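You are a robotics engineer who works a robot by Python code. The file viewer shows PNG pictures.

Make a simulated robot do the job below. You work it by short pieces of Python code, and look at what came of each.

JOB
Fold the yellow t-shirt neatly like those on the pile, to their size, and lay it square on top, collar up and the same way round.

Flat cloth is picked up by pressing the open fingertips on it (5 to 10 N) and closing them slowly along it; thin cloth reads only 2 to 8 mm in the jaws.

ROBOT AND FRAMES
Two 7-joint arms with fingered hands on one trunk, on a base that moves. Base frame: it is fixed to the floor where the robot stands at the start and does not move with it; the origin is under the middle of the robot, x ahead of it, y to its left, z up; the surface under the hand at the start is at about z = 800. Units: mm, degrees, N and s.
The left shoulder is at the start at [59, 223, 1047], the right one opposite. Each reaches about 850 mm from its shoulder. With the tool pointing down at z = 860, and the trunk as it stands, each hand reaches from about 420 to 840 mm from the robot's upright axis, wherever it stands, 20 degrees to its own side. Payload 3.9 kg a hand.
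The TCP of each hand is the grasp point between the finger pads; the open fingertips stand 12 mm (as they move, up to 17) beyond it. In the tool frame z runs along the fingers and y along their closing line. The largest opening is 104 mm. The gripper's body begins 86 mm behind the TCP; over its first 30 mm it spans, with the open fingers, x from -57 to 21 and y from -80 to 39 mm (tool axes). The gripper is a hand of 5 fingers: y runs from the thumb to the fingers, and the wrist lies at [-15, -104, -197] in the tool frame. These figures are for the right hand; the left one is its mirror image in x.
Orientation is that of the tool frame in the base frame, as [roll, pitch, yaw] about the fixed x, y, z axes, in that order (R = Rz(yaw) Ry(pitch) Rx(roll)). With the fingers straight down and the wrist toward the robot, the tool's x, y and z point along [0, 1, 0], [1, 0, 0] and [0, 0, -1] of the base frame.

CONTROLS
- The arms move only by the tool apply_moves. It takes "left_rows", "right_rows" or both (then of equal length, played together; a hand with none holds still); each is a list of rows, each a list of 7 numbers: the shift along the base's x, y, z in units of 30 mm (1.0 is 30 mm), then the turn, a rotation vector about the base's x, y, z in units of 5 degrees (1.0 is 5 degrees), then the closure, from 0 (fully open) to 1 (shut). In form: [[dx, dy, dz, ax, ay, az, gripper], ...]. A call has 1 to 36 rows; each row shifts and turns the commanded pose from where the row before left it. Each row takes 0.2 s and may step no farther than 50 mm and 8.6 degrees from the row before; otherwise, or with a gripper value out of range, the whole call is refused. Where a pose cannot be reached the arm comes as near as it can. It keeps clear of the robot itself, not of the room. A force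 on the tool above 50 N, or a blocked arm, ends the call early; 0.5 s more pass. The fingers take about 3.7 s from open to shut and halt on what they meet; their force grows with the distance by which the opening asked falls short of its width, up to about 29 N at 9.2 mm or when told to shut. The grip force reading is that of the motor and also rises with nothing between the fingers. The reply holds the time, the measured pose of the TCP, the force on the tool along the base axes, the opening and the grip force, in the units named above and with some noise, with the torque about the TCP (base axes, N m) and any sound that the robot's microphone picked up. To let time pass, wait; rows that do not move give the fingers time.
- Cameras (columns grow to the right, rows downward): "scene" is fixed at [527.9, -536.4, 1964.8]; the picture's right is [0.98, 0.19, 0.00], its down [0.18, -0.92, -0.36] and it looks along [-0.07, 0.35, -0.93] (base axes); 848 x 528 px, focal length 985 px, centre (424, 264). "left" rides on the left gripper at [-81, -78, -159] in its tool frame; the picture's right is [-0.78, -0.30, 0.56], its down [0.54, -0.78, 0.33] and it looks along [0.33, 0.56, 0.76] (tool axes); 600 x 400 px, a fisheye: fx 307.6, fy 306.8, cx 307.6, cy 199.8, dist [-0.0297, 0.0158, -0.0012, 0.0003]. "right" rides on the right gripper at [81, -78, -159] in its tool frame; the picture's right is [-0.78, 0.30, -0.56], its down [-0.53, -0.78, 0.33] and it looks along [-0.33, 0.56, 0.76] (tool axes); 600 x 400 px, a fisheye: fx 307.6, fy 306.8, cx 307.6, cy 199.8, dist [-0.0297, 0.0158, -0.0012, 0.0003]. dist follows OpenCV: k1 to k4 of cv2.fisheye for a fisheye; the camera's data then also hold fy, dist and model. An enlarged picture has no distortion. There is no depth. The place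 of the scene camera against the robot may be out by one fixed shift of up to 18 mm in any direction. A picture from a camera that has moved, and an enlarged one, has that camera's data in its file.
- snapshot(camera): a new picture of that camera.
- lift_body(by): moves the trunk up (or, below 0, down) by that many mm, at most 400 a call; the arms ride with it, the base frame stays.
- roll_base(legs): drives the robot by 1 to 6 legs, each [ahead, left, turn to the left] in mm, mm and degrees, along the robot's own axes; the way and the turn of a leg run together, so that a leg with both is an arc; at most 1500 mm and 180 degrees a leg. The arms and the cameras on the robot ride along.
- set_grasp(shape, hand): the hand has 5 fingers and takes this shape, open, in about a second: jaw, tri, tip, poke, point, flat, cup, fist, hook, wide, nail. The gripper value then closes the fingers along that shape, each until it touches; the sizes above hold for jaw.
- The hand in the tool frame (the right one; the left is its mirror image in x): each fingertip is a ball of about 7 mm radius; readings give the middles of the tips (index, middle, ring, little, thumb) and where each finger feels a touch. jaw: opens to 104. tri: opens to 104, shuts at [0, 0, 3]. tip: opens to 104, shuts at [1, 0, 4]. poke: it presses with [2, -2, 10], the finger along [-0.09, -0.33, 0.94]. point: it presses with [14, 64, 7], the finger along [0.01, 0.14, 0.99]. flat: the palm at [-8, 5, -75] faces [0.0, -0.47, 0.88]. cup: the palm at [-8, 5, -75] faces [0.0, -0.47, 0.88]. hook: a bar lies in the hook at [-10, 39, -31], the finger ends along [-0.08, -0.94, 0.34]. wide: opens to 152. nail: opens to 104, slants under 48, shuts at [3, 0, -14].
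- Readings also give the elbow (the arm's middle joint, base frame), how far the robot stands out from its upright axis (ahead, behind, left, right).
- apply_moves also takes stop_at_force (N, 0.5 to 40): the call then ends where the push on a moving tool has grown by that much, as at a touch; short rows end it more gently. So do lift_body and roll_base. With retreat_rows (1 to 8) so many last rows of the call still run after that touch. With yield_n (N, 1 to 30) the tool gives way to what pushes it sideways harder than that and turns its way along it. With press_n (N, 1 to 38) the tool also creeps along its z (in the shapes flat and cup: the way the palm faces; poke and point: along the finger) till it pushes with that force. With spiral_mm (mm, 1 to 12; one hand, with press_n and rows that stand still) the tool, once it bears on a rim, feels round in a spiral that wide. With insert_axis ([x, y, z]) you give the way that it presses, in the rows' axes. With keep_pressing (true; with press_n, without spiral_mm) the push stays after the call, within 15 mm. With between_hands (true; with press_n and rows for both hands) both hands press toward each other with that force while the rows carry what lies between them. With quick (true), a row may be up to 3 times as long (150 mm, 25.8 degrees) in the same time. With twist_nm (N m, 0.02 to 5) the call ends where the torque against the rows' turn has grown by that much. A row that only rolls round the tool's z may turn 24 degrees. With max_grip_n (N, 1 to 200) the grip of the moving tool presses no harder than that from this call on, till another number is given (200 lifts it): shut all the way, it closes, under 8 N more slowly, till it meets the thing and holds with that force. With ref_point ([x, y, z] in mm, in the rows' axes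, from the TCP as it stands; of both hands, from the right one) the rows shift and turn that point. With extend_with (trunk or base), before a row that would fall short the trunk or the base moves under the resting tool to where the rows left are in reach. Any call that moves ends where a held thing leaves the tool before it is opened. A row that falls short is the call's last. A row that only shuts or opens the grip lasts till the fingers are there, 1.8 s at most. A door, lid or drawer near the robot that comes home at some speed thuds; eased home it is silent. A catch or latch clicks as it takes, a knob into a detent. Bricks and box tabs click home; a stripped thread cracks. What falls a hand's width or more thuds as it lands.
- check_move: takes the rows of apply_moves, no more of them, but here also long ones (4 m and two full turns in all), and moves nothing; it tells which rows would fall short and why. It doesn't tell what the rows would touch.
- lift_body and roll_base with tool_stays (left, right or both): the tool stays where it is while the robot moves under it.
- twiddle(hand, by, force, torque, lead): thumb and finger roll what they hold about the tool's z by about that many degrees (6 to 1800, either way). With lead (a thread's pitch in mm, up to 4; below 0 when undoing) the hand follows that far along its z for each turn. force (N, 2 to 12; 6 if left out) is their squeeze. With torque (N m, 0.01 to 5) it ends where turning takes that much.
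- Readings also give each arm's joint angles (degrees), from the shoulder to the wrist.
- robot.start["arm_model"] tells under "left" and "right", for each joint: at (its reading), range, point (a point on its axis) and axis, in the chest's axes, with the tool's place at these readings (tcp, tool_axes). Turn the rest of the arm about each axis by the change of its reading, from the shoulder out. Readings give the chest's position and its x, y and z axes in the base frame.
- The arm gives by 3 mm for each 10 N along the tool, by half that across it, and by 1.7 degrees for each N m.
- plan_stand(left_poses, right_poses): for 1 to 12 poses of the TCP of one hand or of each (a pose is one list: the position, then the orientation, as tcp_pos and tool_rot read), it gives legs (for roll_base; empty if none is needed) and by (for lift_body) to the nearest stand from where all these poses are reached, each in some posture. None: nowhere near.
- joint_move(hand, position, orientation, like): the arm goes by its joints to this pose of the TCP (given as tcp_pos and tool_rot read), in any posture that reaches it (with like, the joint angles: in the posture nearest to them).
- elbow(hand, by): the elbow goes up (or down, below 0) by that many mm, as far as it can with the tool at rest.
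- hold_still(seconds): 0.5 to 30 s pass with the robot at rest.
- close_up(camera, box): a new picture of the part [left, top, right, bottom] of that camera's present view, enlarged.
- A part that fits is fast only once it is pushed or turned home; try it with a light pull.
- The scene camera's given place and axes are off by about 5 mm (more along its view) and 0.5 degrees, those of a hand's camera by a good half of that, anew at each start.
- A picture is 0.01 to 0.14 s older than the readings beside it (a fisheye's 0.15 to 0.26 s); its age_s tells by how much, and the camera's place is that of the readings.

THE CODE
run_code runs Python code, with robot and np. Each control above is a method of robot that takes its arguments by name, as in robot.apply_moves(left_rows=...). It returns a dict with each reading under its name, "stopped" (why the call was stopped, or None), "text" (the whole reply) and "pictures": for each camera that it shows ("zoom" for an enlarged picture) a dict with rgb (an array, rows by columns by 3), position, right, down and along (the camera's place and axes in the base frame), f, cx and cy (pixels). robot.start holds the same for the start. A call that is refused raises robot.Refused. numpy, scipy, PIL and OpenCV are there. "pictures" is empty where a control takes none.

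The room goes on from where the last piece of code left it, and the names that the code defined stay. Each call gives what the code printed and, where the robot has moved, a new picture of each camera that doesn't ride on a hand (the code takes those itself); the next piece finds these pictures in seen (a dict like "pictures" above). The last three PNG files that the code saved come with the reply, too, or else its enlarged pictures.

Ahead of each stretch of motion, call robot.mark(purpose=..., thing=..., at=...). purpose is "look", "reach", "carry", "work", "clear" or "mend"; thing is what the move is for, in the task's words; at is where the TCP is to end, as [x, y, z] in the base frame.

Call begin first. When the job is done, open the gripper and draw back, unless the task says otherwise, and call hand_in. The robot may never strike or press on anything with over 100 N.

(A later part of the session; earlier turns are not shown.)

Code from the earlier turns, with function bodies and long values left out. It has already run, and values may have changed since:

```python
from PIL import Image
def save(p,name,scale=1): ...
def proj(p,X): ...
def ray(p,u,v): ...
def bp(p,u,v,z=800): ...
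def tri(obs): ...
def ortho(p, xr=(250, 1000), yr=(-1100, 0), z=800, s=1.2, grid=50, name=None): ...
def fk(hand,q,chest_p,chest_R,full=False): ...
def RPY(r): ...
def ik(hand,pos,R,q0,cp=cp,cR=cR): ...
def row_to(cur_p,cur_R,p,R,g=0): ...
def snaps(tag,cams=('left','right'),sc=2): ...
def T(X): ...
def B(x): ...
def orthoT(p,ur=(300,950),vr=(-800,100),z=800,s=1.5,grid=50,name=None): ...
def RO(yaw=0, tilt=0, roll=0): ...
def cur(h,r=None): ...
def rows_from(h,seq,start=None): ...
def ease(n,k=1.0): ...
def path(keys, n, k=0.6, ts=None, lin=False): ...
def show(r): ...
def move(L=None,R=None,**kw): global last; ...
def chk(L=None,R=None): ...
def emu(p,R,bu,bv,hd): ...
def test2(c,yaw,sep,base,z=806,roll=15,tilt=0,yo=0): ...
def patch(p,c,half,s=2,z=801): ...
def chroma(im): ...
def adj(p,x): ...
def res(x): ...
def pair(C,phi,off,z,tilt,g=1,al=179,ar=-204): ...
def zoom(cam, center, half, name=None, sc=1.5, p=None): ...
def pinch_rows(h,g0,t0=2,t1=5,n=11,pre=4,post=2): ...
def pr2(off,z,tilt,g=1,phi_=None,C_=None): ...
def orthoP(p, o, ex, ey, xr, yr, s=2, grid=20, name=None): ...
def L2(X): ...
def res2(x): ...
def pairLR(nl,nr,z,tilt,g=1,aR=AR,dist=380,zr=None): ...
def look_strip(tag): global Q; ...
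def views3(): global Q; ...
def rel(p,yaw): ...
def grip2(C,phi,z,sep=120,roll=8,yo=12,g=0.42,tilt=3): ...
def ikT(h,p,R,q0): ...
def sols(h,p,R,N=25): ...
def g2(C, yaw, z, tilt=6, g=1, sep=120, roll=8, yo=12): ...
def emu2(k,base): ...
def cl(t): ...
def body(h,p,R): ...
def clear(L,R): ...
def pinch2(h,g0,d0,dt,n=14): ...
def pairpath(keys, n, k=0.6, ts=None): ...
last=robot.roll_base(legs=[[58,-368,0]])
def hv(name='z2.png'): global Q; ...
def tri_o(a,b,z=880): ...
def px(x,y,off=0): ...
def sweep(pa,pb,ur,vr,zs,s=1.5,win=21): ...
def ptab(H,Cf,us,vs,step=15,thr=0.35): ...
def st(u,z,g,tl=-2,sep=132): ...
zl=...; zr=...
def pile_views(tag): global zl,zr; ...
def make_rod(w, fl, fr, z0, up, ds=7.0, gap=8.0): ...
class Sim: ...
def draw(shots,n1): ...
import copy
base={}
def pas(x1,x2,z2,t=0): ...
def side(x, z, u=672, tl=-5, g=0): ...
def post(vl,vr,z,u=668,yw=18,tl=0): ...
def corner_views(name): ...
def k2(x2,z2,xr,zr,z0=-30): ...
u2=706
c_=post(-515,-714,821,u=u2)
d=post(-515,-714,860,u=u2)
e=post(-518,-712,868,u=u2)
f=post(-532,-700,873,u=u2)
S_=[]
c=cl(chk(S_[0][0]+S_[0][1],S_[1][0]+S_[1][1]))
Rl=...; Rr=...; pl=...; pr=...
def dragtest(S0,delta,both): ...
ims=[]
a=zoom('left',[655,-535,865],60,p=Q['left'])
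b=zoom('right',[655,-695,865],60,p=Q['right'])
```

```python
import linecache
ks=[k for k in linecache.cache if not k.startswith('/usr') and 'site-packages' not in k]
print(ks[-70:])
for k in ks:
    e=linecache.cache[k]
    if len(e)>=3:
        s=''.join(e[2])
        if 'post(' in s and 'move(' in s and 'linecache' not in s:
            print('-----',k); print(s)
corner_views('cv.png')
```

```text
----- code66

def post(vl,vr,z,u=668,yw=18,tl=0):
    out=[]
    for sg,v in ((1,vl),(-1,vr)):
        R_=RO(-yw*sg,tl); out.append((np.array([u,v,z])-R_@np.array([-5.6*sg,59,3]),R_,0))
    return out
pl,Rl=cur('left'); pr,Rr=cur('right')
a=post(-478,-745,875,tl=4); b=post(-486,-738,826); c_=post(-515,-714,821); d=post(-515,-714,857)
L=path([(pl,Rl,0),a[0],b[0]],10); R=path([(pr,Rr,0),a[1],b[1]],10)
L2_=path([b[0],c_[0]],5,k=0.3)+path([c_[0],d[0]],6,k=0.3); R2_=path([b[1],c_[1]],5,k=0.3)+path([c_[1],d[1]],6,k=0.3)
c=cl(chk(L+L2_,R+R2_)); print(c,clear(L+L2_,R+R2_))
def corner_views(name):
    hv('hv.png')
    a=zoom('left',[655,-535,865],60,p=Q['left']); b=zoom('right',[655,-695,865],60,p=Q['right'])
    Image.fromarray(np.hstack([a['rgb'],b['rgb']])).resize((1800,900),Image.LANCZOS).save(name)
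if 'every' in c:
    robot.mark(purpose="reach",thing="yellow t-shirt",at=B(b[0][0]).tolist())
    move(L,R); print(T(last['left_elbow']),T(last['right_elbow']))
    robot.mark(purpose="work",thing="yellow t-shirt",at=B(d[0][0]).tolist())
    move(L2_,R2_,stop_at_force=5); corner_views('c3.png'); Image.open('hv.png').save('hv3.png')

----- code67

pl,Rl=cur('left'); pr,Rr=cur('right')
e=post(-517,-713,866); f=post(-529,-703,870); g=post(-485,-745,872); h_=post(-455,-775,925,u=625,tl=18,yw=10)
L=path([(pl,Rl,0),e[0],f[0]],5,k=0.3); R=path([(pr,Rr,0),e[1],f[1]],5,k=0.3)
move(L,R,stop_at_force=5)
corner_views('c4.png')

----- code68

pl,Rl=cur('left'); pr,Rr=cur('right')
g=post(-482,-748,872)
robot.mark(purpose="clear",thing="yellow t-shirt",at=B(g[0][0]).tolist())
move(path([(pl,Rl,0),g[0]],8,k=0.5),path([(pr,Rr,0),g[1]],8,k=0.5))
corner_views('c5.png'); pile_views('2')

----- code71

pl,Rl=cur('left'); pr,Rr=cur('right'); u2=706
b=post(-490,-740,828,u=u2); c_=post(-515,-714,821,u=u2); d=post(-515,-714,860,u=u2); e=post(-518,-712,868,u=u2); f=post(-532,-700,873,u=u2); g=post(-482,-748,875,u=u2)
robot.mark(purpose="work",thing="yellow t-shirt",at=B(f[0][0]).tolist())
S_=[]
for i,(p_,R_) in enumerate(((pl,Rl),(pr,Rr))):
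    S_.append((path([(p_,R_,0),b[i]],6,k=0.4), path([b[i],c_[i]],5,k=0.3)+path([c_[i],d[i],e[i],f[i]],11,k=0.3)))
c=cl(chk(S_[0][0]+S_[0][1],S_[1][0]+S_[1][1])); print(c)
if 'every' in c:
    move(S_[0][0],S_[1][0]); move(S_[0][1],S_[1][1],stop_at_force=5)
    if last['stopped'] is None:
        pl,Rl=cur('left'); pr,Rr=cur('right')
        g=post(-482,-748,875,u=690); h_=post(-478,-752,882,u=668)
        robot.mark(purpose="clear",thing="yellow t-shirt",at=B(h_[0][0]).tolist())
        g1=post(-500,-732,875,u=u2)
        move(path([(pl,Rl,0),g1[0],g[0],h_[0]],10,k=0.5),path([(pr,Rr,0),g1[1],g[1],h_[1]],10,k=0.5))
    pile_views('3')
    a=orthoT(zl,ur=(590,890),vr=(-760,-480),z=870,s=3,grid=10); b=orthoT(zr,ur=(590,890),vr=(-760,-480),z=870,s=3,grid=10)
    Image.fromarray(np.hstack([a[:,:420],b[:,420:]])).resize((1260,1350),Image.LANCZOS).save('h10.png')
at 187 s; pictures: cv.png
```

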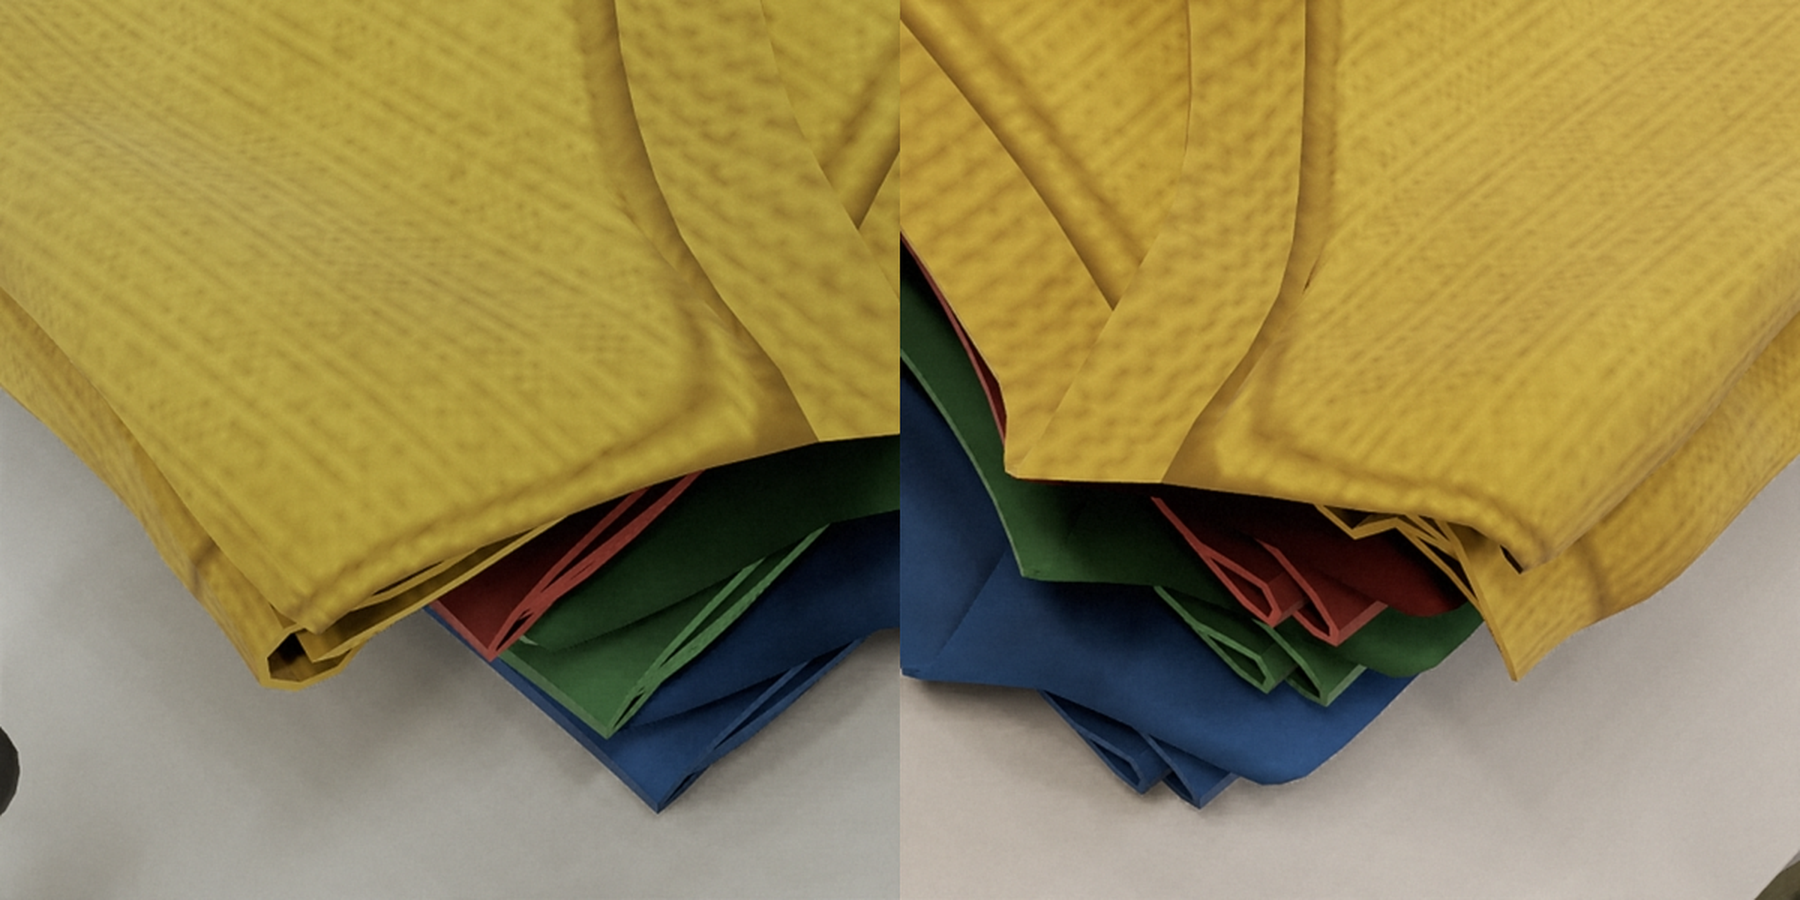

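```python
pl,Rl=cur('left'); pr,Rr=cur('right'); u1=668
b=post(-488,-740,828,u=u1); c_=post(-515,-714,821,u=u1); d=post(-515,-714,857,u=u1); e=post(-517,-713,866,u=u1); f=post(-529,-703,870,u=u1); g=post(-482,-748,872,u=u1)
S_=[]
for i,(p_,R_) in enumerate(((pl,Rl),(pr,Rr))):
    S_.append((path([(p_,R_,0),b[i]],5,k=0.4), path([b[i],c_[i]],5,k=0.3)+path([c_[i],d[i],e[i],f[i]],11,k=0.3)))
c=cl(chk(S_[0][0]+S_[0][1],S_[1][0]+S_[1][1])); print(c)
if 'every' in c:
    robot.mark(purpose="work",thing="yellow t-shirt",at=B(f[0][0]).tolist())
    move(S_[0][0],S_[1][0]); move(S_[0][1],S_[1][1],stop_at_force=5)
    if last['stopped'] is None:
        pl,Rl=cur('left'); pr,Rr=cur('right')
        robot.mark(purpose="clear",thing="yellow t-shirt",at=B(g[0][0]).tolist())
        move(path([(pl,Rl,0),g[0]],8,k=0.5),path([(pr,Rr,0),g[1]],8,k=0.5))
    corner_views('c6.png'); pile_views('4')
    a=orthoT(zl,ur=(590,890),vr=(-760,-480),z=870,s=3,grid=10); b=orthoT(zr,ur=(590,890),vr=(-760,-480),z=870,s=3,grid=10)
    Image.fromarray(np.hstack([a[:,:420],b[:,420:]])).resize((1260,1350),Image.LANCZOS).save('h11.png')
```

```text
every row is in reach
t 190.8 stopped None
left T [ 613.2 -464.6  831.3] rot [179.8, -0.1, 64.0] F [ 0.3  0.2 -0.1] M [-0.04  0.02 -0.02] w 99.9 gf 0.0
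   tips [[-6.2, 59.5, 3.5], [11.0, 58.9, 3.8], [26.9, 60.2, 0.1], [42.8, 56.6, -18.8], [0.3, -60.2, 1.2]] q [132.1, 48.6, -102.0, 116.8, 75.9, -65.0, 55.9]
right T [ 613.  -762.8  831. ] rot [-179.8, 0.1, 100.0] F [0.2 0.3 0.1] M [-0.03  0.03 -0.02] w 95.5 gf 0.0
   tips [[5.9, 57.0, 3.1], [-11.5, 58.5, 4.5], [-27.5, 59.6, 0.1], [-43.1, 55.7, -19.1], [-0.3, -59.4, 0.4]] q [128.2, 51.7, -97.3, 116.4, 76.3, -67.0, 51.1]
  > left joints allow a turn about the tool's z of: [200.0, -150.0]
  > right joints allow a turn about the tool's z of: [150.0, -190.0]
t 195.1 stopped None
left T [ 613.9 -505.6  872.6] rot [180.0, 0.0, 63.7] F [ 0.4  0.6 -0.1] M [-0.08  0.04 -0.04] w 99.9 gf 0.0
   tips [[-6.2, 59.5, 3.5], [11.0, 58.9, 3.8], [26.9, 60.2, 0.1], [42.8, 56.6, -18.8], [0.3, -60.2, 1.2]] q [135.1, 41.2, -98.3, 112.4, 81.1, -69.2, 57.4]
right T [ 614.4 -727.1  872.6] rot [-180.0, 0.0, 99.7] F [ 0.3  0.3 -0.1] M [-0.04  0.02 -0.02] w 93.2 gf 0.2
   tips [[5.6, 58.4, 1.4], [-11.5, 58.5, 4.5], [-27.5, 59.6, 0.1], [-43.1, 55.7, -19.1], [-0.3, -59.4, 0.4]] q [132.2, 45.0, -94.8, 113.0, 80.5, -71.1, 53.9]
  > left joints allow a turn about the tool's z of: [180.0, -150.0]
  > right joints allow a turn about the tool's z of: [160.0, -180.0]
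t 197.3 stopped None
left T [ 613.9 -458.5  874.6] rot [180.0, 0.1, 63.7] F [0.4 0.1 0. ] M [-0.03  0.04 -0.01] w 99.9 gf 0.0
   tips [[-6.2, 59.5, 3.5], [11.0, 58.9, 3.8], [26.9, 60.2, 0.1], [42.8, 56.6, -18.8], [0.3, -60.2, 1.2]] q [136.2, 48.8, -99.1, 113.7, 83.1, -68.4, 50.8]
right T [ 613.4 -771.6  874.9] rot [-180.0, 0.0, 99.7] F [0.5 0.3 0.3] M [-0.04  0.07 -0.01] w 93.2 gf 0.1
   tips [[5.6, 58.4, 1.4], [-11.5, 58.5, 4.5], [-27.5, 59.6, 0.1], [-43.1, 55.7, -19.1], [-0.3, -59.4, 0.4]] q [133.1, 52.0, -95.3, 113.8, 82.7, -70.3, 47.3]
  > left joints allow a turn about the tool's z of: [180.0, -160.0]
  > right joints allow a turn about the tool's z of: [160.0, -180.0]
at 204 s; pictures: scene, pl_4.png, pr_4.png, h11.png
```

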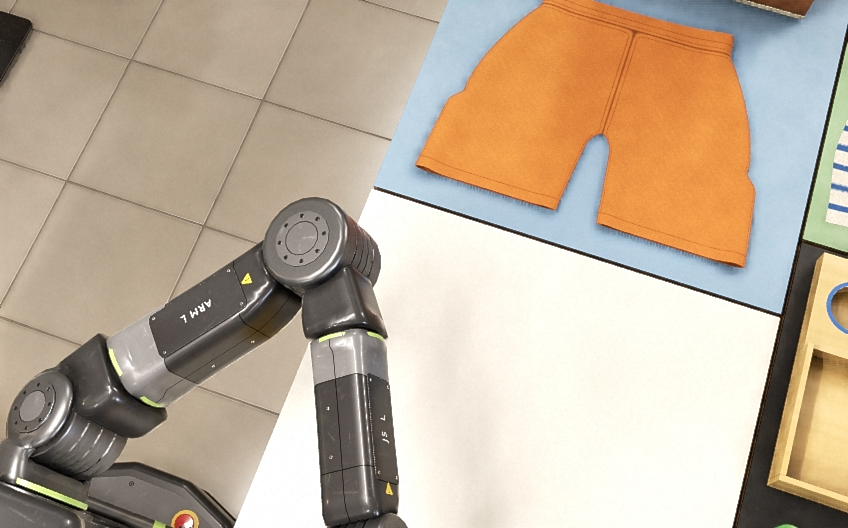

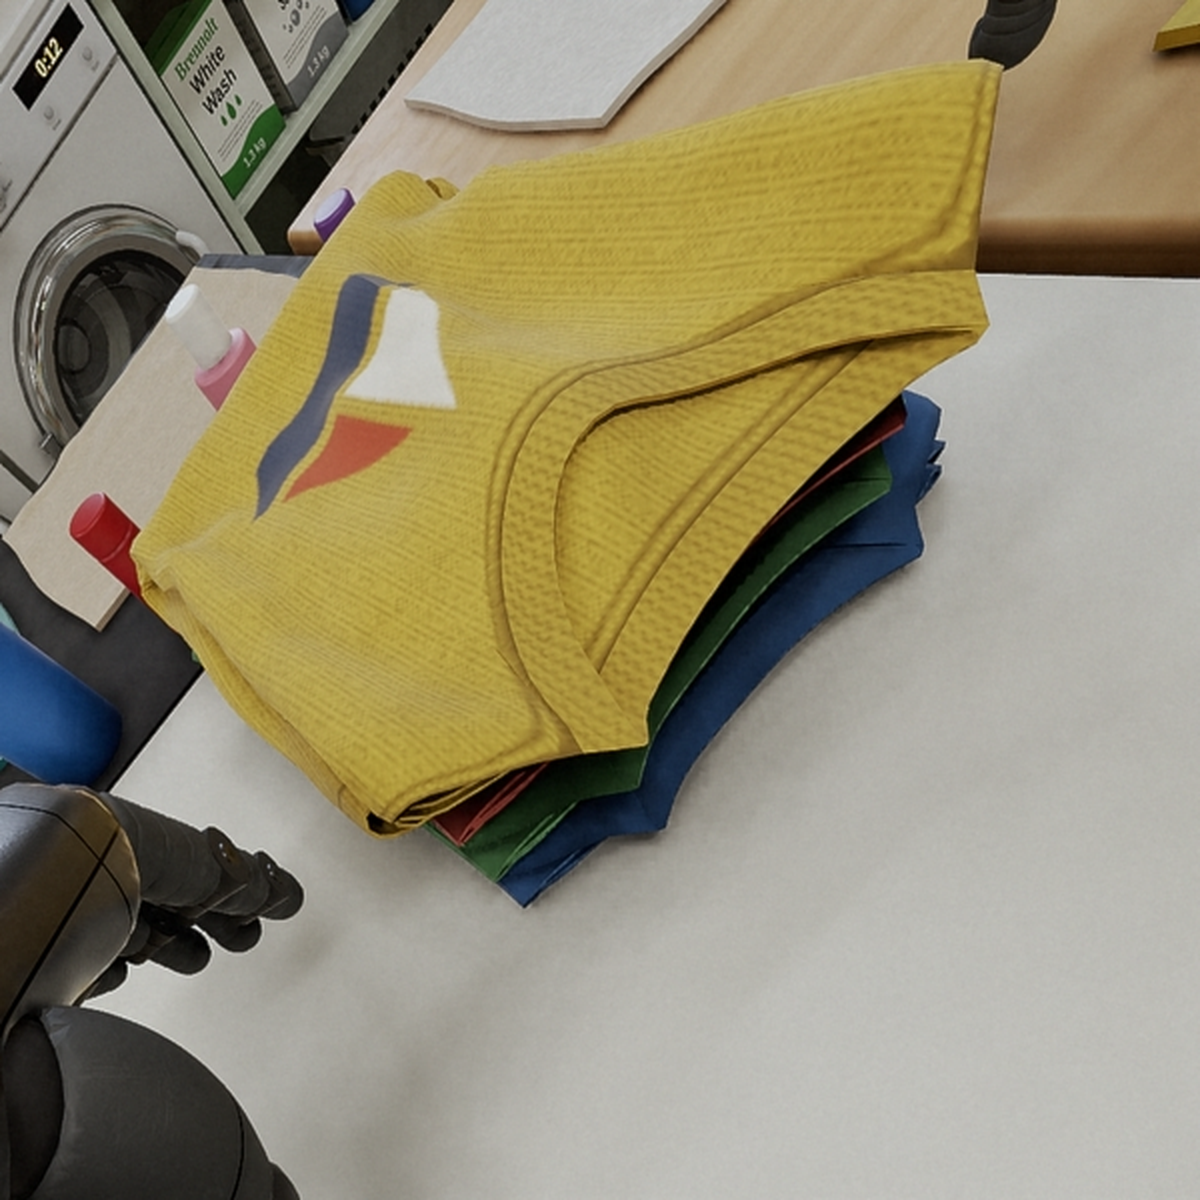

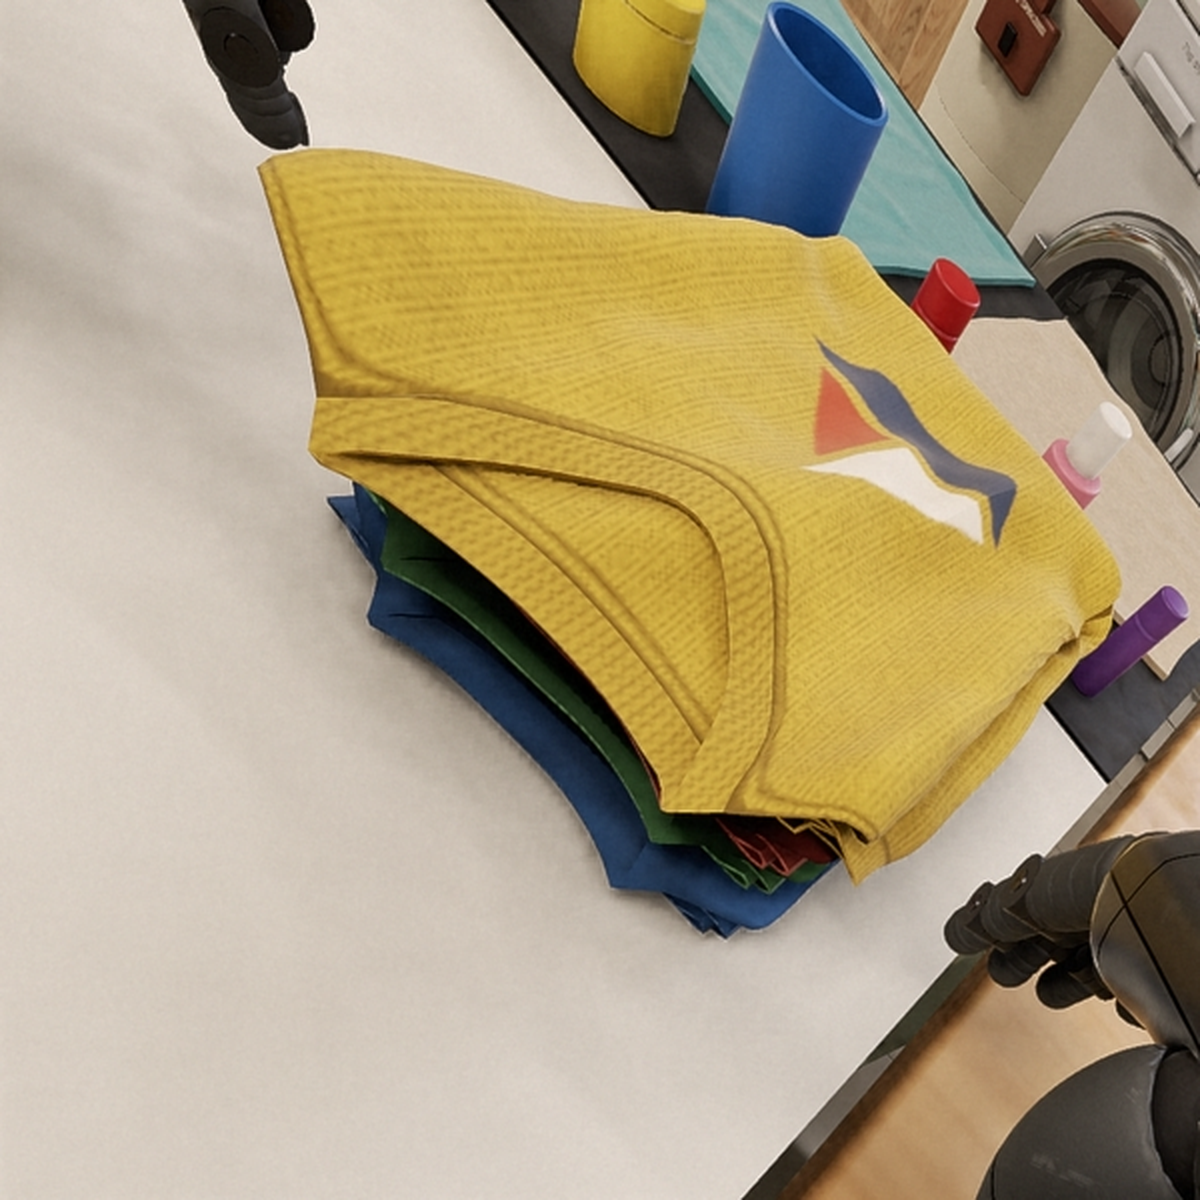

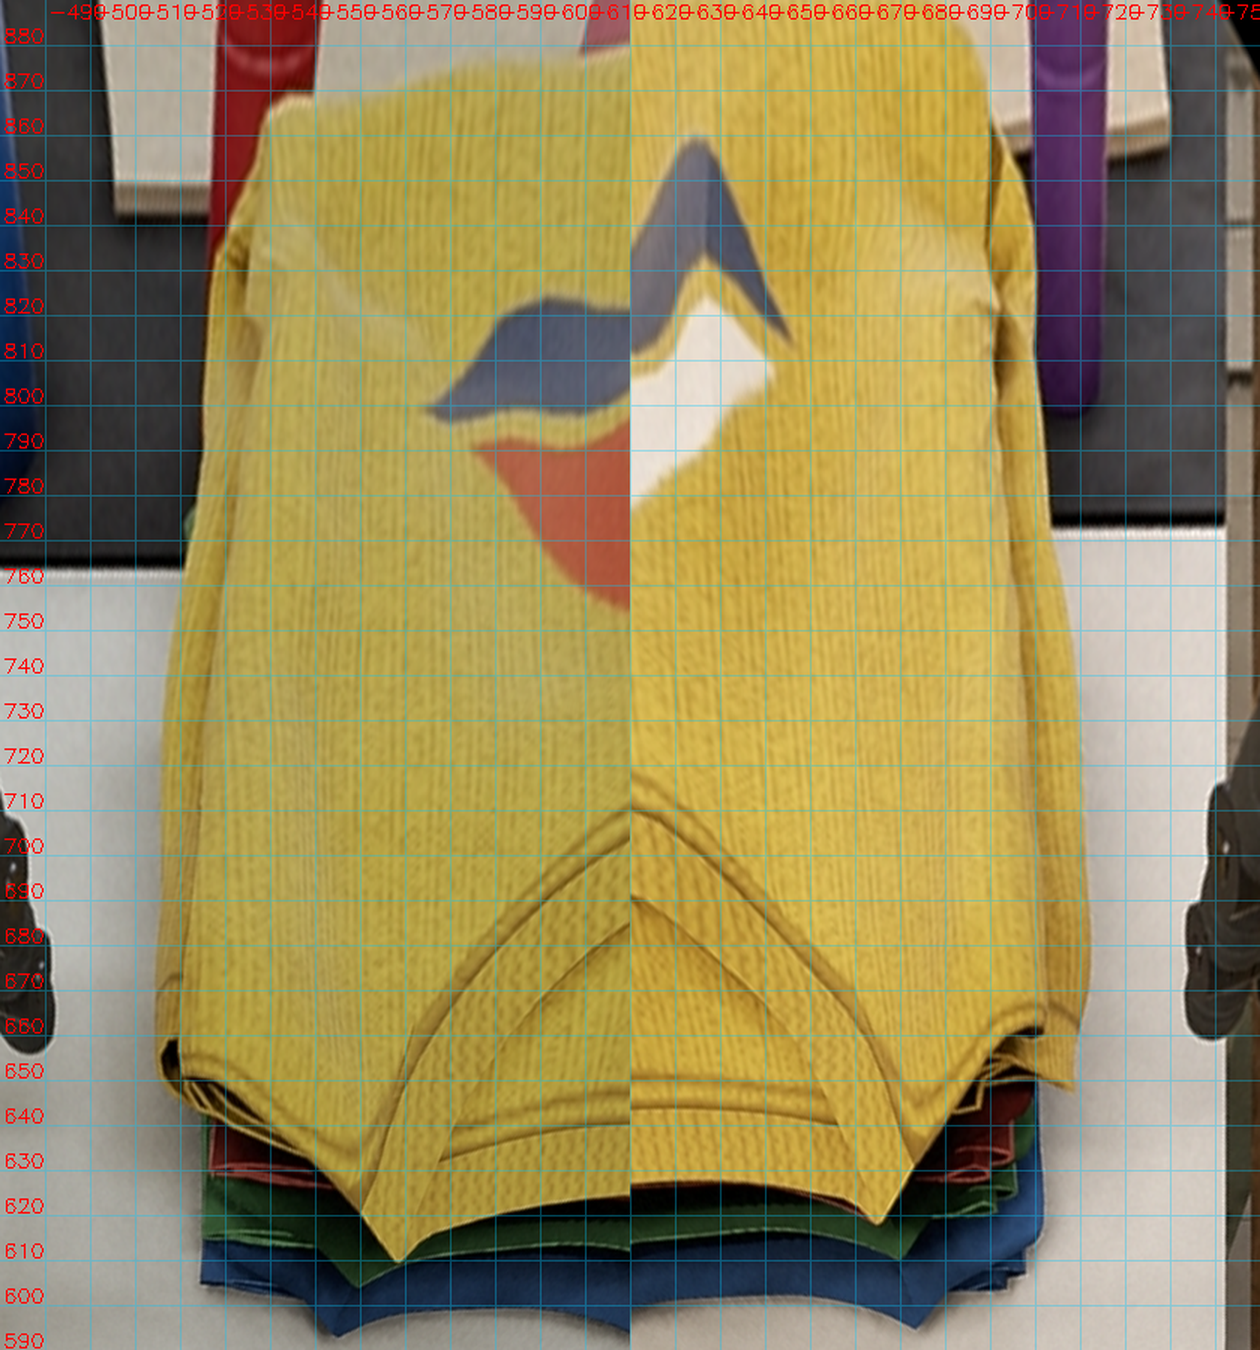

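View /tmp/c6.png

```text
The path /tmp/c6.png does not exist. Please provide a valid path.
```

```python
import os
print(os.getcwd())
ims=[Image.open(n).resize((1400,700),Image.LANCZOS) for n in ('c5.png','cv.png','c6.png')]
Image.fromarray(np.vstack([np.array(i) for i in ims])).save('cmp.png')
for c in ('left','right'): print(c,T(Q[c]['position']))
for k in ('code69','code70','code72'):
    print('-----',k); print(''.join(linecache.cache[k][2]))
```

```text
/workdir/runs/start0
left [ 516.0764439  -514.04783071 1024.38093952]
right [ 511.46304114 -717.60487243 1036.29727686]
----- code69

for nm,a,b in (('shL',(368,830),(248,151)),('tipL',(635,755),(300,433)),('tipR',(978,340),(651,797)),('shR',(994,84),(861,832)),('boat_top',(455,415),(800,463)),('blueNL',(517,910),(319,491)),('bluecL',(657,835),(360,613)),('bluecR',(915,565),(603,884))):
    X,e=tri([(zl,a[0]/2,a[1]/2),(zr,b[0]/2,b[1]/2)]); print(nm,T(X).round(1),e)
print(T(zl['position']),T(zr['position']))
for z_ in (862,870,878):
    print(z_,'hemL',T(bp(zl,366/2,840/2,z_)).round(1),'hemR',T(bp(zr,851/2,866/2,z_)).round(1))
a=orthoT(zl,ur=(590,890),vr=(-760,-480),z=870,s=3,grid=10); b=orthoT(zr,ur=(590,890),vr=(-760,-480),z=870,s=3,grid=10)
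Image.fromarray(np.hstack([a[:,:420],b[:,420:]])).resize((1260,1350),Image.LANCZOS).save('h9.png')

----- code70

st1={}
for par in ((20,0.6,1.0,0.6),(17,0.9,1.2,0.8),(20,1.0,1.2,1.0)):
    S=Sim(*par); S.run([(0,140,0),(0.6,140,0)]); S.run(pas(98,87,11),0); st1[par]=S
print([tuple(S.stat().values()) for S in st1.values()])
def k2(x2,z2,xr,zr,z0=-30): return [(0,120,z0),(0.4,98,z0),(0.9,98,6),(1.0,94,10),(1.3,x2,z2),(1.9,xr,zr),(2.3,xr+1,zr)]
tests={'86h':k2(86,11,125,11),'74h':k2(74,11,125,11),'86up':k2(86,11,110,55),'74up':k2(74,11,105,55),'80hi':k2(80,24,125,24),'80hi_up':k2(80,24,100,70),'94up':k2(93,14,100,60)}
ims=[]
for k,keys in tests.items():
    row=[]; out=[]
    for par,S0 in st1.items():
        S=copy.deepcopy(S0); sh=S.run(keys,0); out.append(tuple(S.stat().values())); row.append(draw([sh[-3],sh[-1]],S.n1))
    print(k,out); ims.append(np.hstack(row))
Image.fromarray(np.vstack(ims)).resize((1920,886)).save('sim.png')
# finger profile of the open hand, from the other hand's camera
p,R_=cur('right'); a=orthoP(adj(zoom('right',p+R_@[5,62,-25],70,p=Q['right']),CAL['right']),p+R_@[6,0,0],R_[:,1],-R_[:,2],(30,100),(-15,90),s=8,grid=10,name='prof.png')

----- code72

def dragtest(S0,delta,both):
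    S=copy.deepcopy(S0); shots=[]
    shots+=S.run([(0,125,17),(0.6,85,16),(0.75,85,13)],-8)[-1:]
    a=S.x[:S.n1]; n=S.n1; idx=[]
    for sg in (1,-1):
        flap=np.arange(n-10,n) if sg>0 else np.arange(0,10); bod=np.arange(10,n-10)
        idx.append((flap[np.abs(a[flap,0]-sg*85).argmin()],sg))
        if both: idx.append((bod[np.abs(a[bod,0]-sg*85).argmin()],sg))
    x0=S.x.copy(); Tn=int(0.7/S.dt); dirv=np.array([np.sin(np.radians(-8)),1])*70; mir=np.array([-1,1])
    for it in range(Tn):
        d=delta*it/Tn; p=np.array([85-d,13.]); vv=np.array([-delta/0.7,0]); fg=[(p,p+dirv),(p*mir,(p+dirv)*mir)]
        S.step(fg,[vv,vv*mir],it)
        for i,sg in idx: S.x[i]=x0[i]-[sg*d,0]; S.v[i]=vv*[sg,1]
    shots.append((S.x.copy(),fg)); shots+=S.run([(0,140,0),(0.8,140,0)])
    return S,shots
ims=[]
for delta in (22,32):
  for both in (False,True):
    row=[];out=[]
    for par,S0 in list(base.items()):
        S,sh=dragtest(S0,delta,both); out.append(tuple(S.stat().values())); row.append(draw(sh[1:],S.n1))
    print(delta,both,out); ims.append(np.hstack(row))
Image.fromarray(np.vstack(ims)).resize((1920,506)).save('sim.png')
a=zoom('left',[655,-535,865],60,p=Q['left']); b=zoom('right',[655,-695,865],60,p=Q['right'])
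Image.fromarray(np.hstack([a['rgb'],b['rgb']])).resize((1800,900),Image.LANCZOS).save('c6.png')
at 204 s; pictures: none, as the robot has not moved
```

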